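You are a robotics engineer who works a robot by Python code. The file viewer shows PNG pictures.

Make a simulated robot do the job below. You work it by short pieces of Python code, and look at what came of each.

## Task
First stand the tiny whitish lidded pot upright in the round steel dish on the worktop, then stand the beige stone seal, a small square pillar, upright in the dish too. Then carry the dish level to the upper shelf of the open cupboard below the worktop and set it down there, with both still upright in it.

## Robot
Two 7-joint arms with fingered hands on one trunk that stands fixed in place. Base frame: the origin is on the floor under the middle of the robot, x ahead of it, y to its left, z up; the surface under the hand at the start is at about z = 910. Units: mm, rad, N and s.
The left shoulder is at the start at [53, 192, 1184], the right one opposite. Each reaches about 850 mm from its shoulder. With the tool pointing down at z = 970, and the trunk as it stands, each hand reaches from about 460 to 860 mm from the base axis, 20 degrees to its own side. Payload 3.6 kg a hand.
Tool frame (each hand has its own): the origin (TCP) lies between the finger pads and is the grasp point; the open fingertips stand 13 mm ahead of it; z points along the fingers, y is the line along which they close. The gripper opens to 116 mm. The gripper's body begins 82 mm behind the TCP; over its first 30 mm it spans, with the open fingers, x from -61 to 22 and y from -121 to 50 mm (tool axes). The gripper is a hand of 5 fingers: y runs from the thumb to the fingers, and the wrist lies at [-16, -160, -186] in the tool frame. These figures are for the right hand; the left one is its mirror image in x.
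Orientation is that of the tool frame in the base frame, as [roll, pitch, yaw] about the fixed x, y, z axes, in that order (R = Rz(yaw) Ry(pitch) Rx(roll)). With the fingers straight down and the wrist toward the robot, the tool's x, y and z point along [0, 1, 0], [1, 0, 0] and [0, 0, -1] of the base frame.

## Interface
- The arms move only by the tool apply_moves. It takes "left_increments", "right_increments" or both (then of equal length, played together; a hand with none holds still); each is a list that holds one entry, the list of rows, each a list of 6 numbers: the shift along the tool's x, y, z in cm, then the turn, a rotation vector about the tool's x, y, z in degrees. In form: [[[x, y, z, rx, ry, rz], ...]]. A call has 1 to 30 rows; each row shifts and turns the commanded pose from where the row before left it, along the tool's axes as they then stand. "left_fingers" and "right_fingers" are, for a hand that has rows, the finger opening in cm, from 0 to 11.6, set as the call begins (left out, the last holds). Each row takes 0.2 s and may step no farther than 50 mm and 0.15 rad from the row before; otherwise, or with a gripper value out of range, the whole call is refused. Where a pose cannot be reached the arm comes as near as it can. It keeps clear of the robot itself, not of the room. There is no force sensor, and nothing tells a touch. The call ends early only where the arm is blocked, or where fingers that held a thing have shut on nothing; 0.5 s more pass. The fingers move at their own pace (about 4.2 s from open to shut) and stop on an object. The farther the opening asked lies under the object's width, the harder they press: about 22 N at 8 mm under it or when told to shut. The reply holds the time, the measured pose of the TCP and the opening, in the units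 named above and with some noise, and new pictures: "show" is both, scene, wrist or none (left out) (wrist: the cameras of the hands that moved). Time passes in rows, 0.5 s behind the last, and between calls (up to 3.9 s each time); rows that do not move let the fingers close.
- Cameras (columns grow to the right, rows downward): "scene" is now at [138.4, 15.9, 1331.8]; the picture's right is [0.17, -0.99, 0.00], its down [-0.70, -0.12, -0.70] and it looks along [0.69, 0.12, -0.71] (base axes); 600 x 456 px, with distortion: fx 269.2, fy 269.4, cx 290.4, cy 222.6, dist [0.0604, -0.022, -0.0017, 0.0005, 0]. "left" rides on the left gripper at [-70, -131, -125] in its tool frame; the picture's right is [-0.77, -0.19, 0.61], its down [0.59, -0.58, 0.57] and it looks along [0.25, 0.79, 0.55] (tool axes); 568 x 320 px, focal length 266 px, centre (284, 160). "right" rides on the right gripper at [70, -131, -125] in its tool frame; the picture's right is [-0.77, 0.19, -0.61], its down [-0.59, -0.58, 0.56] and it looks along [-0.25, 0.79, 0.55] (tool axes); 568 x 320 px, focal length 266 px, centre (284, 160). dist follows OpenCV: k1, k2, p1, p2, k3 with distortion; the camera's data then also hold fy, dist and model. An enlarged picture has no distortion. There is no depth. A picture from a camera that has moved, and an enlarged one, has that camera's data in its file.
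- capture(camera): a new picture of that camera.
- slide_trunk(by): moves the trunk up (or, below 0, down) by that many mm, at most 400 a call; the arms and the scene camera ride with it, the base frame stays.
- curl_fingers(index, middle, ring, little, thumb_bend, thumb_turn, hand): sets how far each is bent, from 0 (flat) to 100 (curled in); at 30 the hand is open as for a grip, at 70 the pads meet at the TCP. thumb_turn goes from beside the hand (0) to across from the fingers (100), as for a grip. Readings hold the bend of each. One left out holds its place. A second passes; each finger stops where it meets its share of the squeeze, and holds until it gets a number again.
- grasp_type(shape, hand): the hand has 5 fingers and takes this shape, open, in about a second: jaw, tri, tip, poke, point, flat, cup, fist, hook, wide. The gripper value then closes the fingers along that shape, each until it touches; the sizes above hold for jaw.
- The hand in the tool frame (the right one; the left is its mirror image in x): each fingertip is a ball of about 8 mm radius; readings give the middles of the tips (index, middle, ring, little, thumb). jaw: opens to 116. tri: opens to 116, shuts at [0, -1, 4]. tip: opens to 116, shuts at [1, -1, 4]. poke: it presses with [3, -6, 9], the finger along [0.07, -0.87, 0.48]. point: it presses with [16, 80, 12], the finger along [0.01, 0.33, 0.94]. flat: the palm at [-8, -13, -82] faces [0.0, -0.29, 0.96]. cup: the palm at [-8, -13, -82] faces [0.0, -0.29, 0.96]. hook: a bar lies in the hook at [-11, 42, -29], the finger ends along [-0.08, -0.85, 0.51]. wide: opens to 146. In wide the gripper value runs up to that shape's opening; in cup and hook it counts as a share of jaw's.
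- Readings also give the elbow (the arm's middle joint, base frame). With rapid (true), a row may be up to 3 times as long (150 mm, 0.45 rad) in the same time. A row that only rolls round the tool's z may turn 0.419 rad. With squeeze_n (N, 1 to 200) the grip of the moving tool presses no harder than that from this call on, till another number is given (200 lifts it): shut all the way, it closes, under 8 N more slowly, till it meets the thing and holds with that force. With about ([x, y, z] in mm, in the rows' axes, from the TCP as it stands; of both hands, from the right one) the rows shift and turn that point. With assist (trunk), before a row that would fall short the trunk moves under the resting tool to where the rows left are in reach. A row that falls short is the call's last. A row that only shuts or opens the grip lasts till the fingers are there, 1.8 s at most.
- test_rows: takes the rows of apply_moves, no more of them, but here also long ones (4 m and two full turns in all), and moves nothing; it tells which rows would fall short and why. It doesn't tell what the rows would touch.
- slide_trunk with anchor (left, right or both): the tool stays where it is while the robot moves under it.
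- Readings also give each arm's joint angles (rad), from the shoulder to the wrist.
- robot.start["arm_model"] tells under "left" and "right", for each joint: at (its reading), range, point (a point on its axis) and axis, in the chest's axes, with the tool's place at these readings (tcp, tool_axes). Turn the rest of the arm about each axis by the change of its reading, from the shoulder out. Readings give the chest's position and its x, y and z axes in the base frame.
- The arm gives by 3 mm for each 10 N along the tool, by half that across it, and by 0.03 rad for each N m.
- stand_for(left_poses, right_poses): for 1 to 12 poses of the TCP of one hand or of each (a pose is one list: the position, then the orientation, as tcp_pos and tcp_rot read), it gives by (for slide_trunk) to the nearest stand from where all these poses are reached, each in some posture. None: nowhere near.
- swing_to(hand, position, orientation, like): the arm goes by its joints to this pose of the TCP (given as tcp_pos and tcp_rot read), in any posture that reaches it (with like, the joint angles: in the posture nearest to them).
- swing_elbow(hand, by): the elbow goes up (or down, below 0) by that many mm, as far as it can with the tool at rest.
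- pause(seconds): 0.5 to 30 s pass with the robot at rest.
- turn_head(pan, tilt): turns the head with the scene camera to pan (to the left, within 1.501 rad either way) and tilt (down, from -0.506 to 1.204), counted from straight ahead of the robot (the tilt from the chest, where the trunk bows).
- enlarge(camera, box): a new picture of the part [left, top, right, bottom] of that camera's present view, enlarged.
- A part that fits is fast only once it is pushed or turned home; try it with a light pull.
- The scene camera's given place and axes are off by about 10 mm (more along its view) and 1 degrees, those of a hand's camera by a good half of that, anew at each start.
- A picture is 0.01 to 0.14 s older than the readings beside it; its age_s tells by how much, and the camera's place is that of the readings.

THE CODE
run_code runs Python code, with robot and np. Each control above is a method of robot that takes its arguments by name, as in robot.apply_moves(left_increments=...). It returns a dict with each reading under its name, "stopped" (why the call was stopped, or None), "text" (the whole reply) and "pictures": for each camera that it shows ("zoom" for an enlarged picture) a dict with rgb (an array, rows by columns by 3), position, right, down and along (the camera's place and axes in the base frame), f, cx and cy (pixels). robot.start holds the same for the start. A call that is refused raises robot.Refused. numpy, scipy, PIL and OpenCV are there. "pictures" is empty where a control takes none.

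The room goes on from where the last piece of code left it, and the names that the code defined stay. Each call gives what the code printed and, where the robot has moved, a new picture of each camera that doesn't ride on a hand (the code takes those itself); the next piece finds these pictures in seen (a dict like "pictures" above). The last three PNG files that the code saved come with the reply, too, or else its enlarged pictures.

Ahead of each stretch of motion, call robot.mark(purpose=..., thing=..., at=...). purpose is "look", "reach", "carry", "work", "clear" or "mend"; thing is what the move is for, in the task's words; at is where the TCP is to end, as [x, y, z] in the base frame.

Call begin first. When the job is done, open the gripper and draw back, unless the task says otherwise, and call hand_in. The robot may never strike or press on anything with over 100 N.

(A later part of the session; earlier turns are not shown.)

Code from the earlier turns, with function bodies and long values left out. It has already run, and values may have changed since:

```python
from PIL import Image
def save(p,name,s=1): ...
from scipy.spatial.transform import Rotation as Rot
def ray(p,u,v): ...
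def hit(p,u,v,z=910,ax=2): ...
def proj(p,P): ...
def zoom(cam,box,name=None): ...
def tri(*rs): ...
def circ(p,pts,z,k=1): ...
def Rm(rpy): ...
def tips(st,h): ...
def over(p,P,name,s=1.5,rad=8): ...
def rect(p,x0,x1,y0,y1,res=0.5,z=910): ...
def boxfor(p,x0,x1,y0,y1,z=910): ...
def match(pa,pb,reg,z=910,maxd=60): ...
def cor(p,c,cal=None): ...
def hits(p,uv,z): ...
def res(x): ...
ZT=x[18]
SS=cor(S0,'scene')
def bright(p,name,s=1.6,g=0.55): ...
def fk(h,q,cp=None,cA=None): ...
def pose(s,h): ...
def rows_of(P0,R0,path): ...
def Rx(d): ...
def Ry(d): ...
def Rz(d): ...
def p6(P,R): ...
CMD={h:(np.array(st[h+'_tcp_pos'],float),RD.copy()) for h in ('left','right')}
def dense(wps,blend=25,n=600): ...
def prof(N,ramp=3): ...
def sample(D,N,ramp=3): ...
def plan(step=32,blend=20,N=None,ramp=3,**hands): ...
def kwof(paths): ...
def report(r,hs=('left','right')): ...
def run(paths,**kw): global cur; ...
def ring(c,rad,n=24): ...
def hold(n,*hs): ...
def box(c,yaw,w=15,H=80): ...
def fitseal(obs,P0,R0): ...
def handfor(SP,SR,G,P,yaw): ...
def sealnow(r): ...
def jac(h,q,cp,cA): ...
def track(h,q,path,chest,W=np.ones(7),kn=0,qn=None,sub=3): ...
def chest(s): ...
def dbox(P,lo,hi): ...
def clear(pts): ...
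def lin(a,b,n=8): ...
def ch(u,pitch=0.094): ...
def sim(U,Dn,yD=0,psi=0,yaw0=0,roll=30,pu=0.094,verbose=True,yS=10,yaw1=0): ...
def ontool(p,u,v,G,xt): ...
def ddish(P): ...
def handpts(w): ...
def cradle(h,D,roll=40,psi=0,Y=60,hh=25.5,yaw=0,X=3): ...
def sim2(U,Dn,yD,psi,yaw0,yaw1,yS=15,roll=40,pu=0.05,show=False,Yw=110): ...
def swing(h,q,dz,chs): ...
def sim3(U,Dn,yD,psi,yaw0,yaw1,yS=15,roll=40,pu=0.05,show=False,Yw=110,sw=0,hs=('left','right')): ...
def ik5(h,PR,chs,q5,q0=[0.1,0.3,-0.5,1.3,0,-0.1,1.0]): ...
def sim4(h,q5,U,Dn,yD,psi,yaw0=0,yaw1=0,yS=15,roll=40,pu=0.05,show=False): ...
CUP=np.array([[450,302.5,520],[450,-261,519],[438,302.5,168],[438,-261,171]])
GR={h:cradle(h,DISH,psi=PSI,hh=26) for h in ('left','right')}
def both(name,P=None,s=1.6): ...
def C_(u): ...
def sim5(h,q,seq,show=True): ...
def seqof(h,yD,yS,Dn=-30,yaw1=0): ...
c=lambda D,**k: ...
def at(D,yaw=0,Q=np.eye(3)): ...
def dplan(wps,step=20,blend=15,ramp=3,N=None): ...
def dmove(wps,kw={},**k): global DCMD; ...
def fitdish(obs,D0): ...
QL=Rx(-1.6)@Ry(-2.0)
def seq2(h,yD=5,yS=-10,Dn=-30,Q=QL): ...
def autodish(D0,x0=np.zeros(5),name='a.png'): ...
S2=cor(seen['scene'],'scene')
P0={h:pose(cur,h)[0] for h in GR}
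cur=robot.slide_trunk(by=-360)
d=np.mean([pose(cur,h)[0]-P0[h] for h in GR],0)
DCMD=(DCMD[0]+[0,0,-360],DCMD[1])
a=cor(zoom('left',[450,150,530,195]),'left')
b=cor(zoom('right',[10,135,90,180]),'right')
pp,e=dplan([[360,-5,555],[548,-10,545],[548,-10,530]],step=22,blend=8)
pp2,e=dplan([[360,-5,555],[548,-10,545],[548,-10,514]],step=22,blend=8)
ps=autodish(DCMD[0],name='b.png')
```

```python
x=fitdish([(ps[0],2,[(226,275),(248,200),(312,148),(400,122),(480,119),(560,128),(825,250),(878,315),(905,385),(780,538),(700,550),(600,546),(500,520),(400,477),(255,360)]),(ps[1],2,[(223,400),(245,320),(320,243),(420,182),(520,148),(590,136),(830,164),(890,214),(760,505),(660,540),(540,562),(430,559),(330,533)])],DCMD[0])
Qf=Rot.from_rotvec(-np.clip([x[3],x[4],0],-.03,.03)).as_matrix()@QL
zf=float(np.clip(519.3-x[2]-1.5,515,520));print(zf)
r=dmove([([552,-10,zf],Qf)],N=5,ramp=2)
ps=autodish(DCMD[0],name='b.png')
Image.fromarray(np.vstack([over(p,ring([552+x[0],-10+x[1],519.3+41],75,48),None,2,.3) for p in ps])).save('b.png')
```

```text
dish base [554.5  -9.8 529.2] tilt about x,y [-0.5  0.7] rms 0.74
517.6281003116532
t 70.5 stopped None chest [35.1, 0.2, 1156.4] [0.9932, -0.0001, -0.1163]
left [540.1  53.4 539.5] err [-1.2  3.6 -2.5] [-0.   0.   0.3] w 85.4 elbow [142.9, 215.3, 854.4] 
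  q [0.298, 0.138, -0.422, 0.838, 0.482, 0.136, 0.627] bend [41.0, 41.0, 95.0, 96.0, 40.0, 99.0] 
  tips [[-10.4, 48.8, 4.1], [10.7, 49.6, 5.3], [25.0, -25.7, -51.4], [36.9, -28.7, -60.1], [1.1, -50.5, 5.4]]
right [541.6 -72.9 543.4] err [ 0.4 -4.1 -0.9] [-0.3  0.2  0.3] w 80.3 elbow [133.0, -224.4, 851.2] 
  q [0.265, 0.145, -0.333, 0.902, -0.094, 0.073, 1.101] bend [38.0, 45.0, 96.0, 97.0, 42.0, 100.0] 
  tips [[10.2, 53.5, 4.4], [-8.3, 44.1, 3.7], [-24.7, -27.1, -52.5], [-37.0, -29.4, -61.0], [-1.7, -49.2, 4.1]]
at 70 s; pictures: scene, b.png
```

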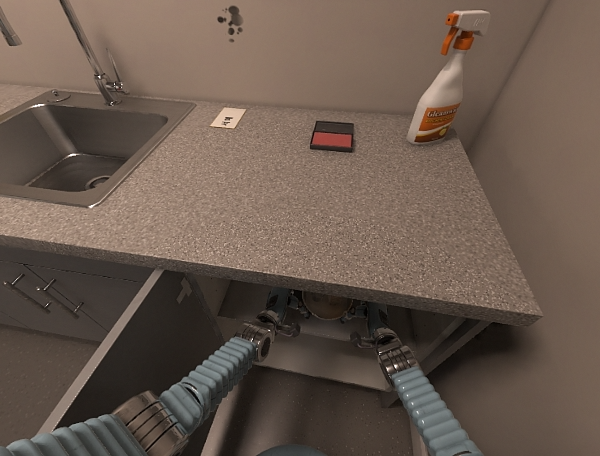

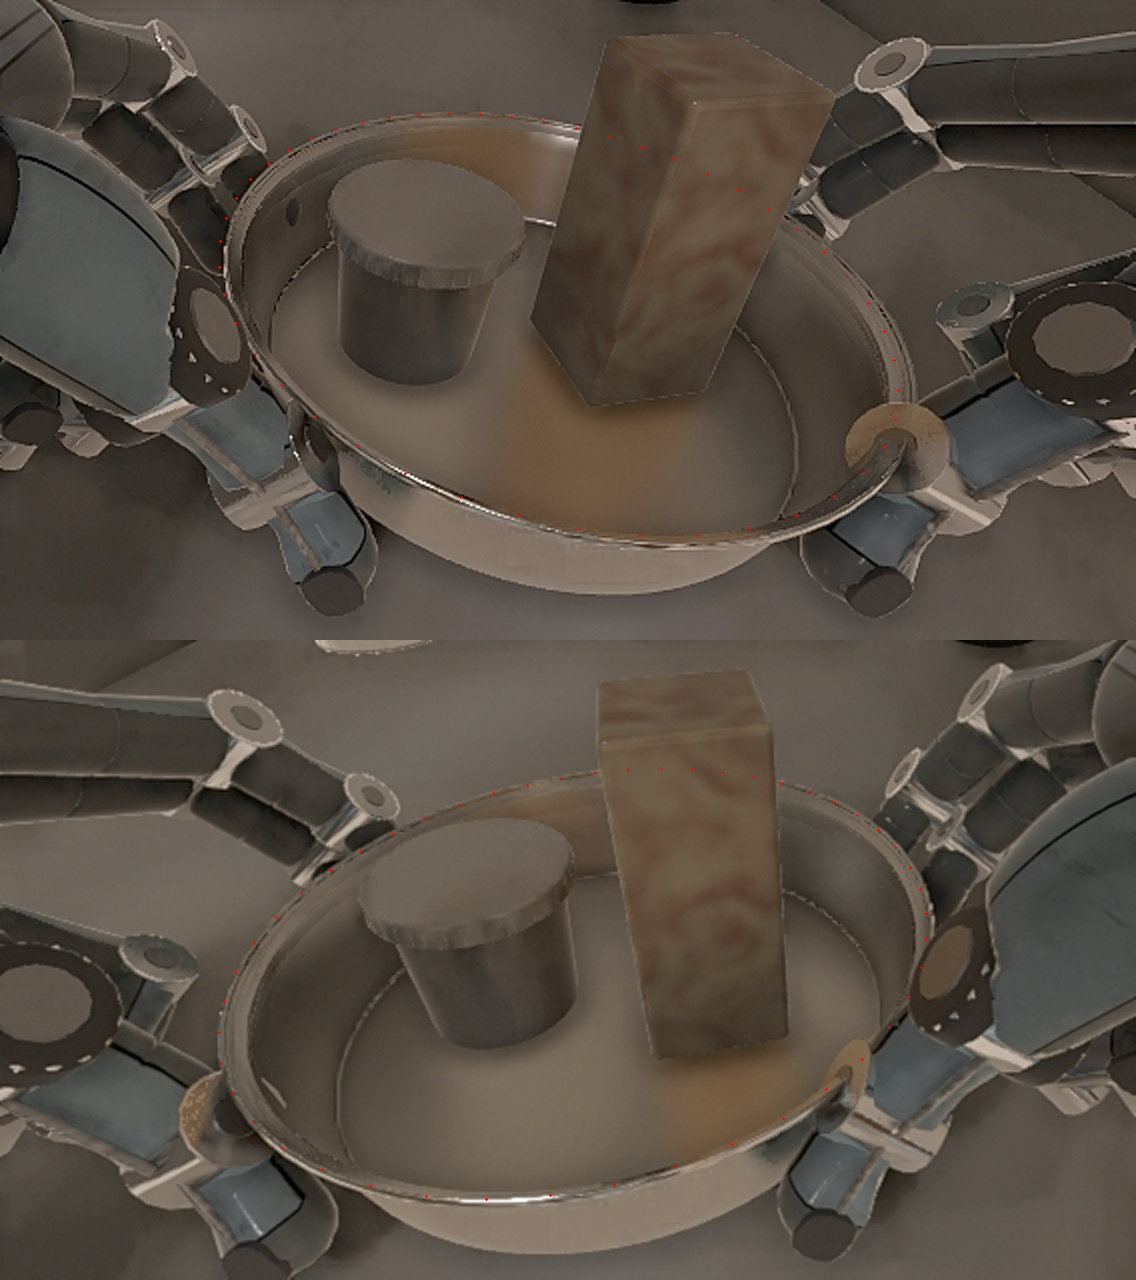

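```python
DF=np.array([554.5,-10,519.3])
OUT={h:[(CMD[h][0]+np.array(d)*[1,1 if h=='left' else -1,1],CMD[h][1]) for d in ([-3,24,14],[-12,28,55],[-200,10,75])] for h in GR}
robot.mark(purpose='clear',thing='round steel dish',at=list(OUT['right'][-1][0]))
r=run(hold(1,'left','right'),left_fingers=11.6,right_fingers=11.6)
ps=autodish(DCMD[0],name='b.png')
Image.fromarray(np.vstack([over(p,ring(DF+[0,0,41],75,48),None,2,.3) for p in ps])).save('b.png')
pp=plan(step=24,blend=8,**OUT)
for h in pp:
    s=np.array([1 if h=='right' else -1,1,1]);cl=[]
    for P,R in pp[h]:
        H={k:P+R@(v*s)-DF for k,v in handpts(116).items()}
        cl.append(int(min(ddish(H[k])[0]-(12 if k in('ip','mc') else 8) for k in H)))
    o=track(h,cur[h+'_joint angles'],pp[h],chest(cur));c2_=[clear(x[1]) for x in o]
    print(h,cl,o[-1][0].round(2).tolist(),{k:int(min(c_[k] for c_ in c2_)) for k in c2_[0]})
```

```text
t 71.6 stopped None chest [35.3, 0.2, 1156.4] [0.9932, 0.0001, -0.1165]
left [539.9  49.8 539.9] err [-1.4  0.  -2.1] [ 0.1  0.1 -0.1] w 106.7 elbow [141.2, 217.2, 855.3] 
  q [0.3, 0.14, -0.431, 0.838, 0.48, 0.136, 0.632] bend [30.0, 30.0, 95.0, 96.0, 36.0, 98.0] 
  tips [[-9.0, 65.7, 5.6], [9.6, 65.1, 4.9], [25.0, -25.7, -51.4], [36.9, -28.7, -60.1], [-0.1, -68.8, 4.3]]
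right [543.5 -71.5 545.3] err [ 2.3 -2.7  1. ] [-0.4  0.2  0.2] w 115.2 elbow [134.1, -217.6, 852.9] 
  q [0.267, 0.136, -0.325, 0.902, -0.098, 0.07, 1.094] bend [30.0, 30.0, 95.0, 96.0, 26.0, 98.0] 
  tips [[10.3, 65.8, 4.9], [-7.9, 64.6, 4.8], [-25.9, -26.5, -51.5], [-38.0, -28.7, -60.2], [-0.3, -66.3, 3.7]]
left [6, 10, 18, 31, 37, 35, 37, 42, 50, 62, 75, 89, 97, 100] [-0.44, 0.17, -0.37, 1.74, 0.32, -0.09, 0.51] {'wall': 479, 'door': 26, 'top': 105, 'side': 344}
right [4, 8, 18, 33, 38, 37, 39, 44, 52, 63, 77, 90, 98, 101] [-0.43, 0.25, -0.39, 1.77, -0.2, -0.11, 1.06] {'wall': 71, 'door': 398, 'top': 99, 'side': 37}
at 72 s; pictures: scene, b.png
```

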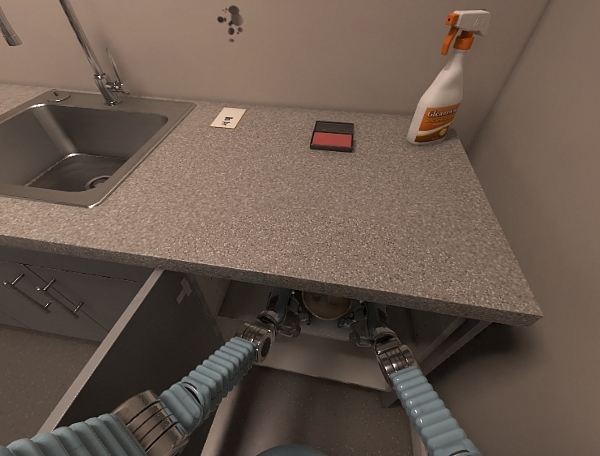

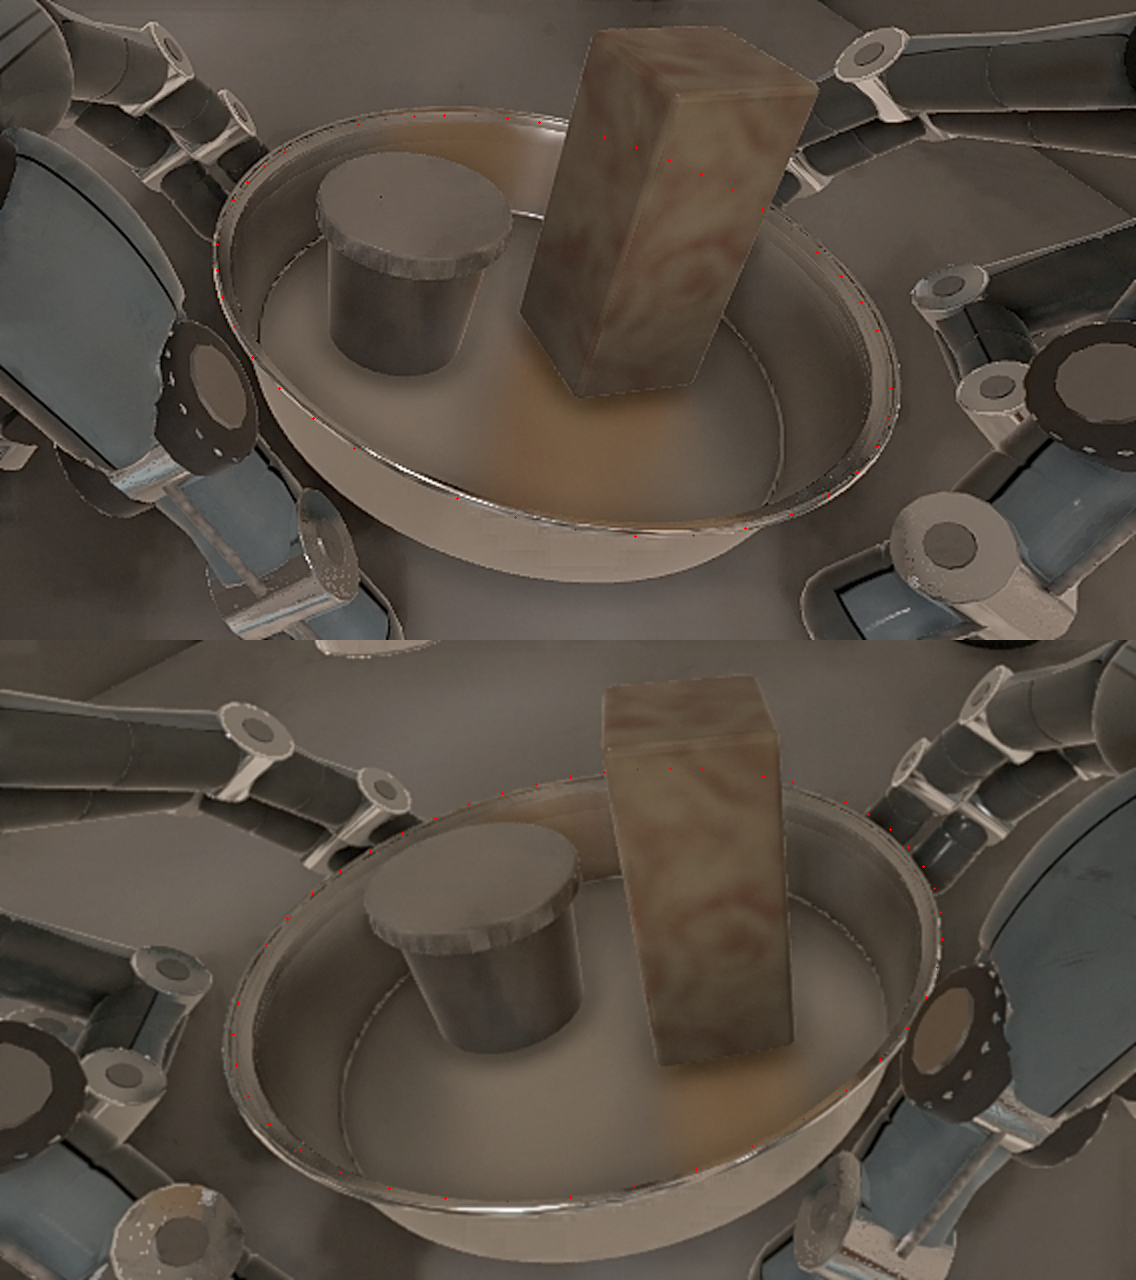

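```python
OUT={h:[(CMD[h][0]+np.array(d)*[1,1 if h=='left' else -1,1],CMD[h][1]) for d in ([-1,20,12],[-8,20,55],[-200,0 if h=='left' else 15,75])] for h in GR}
robot.mark(purpose='clear',thing='round steel dish',at=list(OUT['right'][-1][0]))
r=run(plan(step=24,blend=8,**OUT))
both('a.png',np.r_[ring(DF+[0,0,41],75,48),np.linspace(CUP[0],CUP[1],30)],2)
zf_=cor(zoom('scene',[195,40,500,200]),'scene')
over(zf_,np.array([[768.1,83.6,ZT],[767.7,-25.7,ZT],[850.4,-180.6,1107.5],[853.1,-169.2,1163.8]]),'b.png',1.8,2);
```

```text
t 76.0 stopped None chest [35.0, 0.1, 1156.4] [0.9932, 0.0, -0.1163]
left [340.1  49.8 616.5] err [-1.2  0.  -0.5] [-0.1  0.   0.1] w 106.7 elbow [-95.4, 215.1, 876.7] 
  q [-0.438, 0.141, -0.372, 1.73, 0.312, -0.089, 0.487] bend [30.0, 30.0, 95.0, 96.0, 36.0, 98.0] 
  tips [[-9.0, 65.7, 5.6], [9.6, 65.1, 4.9], [25.0, -25.7, -51.4], [36.9, -28.7, -60.1], [-0.1, -68.8, 4.3]]
right [342.5 -84.6 621. ] err [ 1.3 -0.8  1.7] [-0.   0.   0.1] w 115.1 elbow [-90.5, -257.3, 882.6] 
  q [-0.428, 0.262, -0.387, 1.78, -0.145, -0.117, 1.023] bend [30.0, 30.0, 95.0, 96.0, 25.0, 98.0] 
  tips [[10.3, 65.8, 4.9], [-7.9, 64.6, 4.8], [-25.9, -26.5, -51.5], [-38.0, -28.7, -60.2], [-0.3, -66.3, 3.7]]
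at 78 s; pictures: scene, a.png, b.png
```

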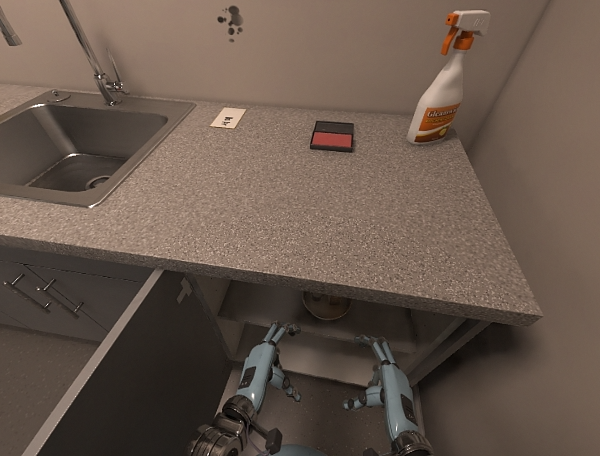

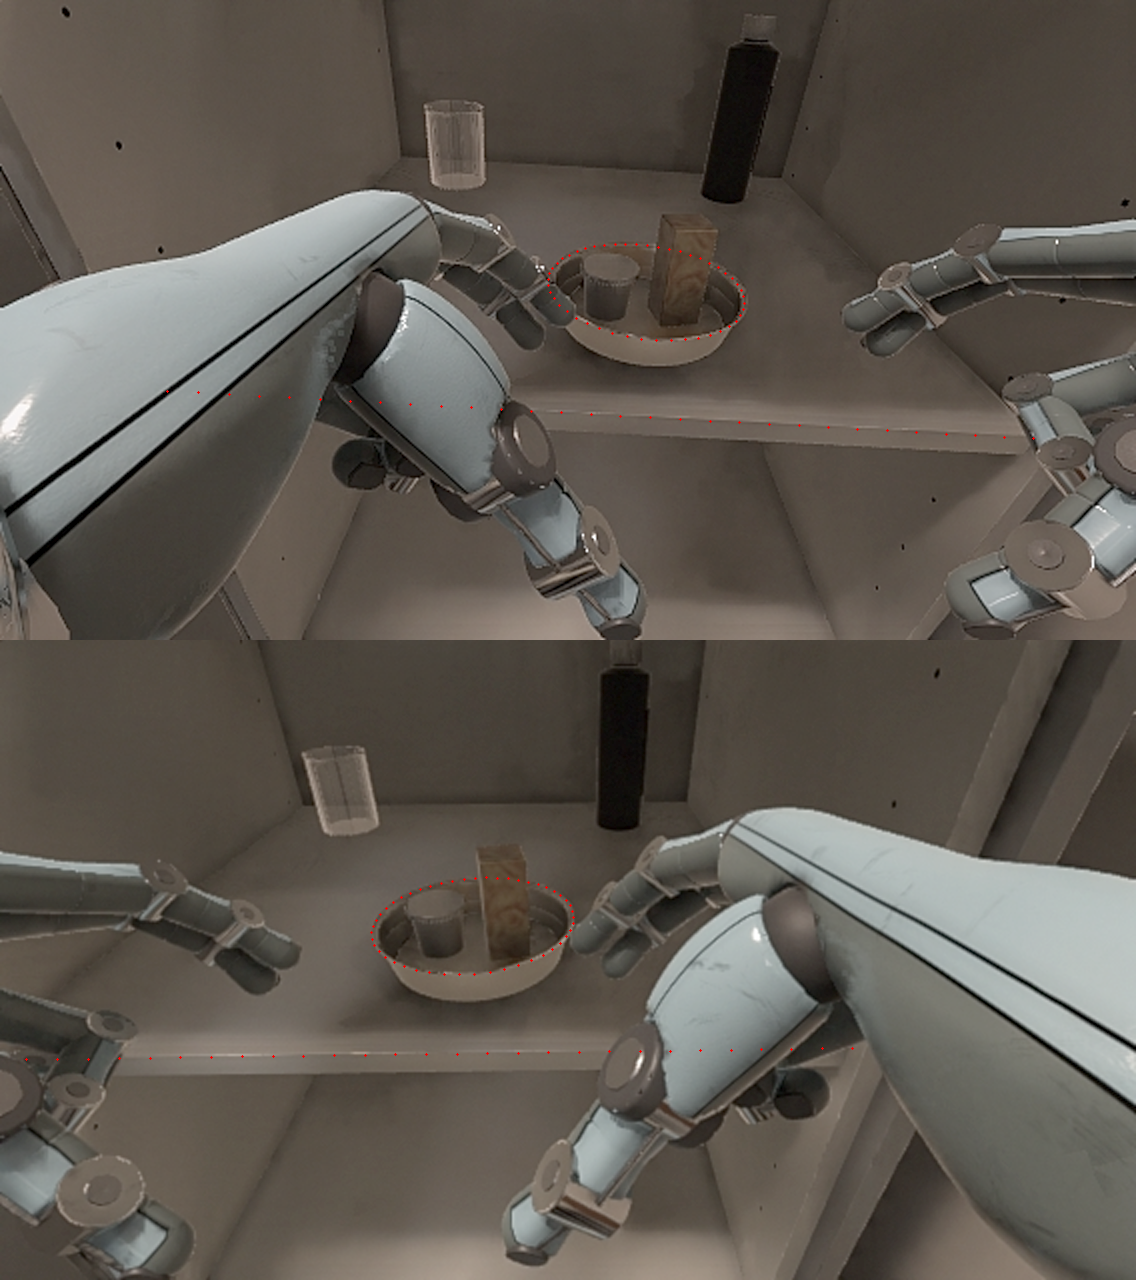

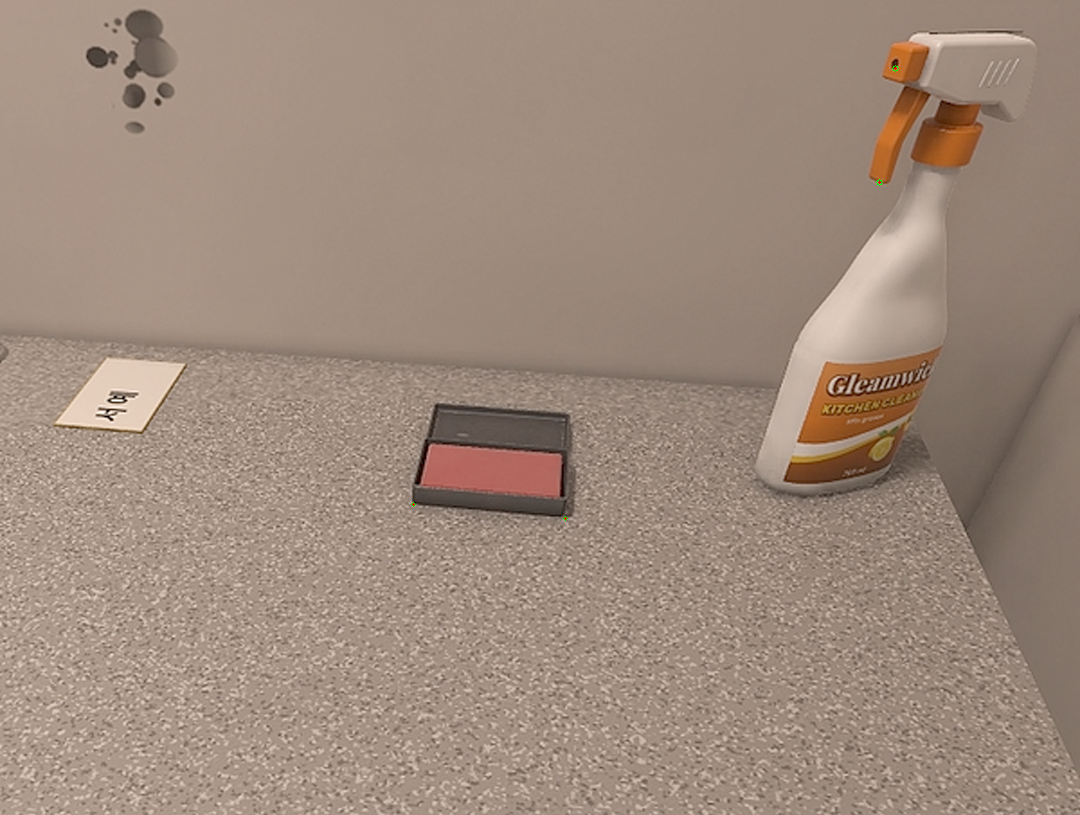

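Request:
hand_in()

```text
Handed in.
```

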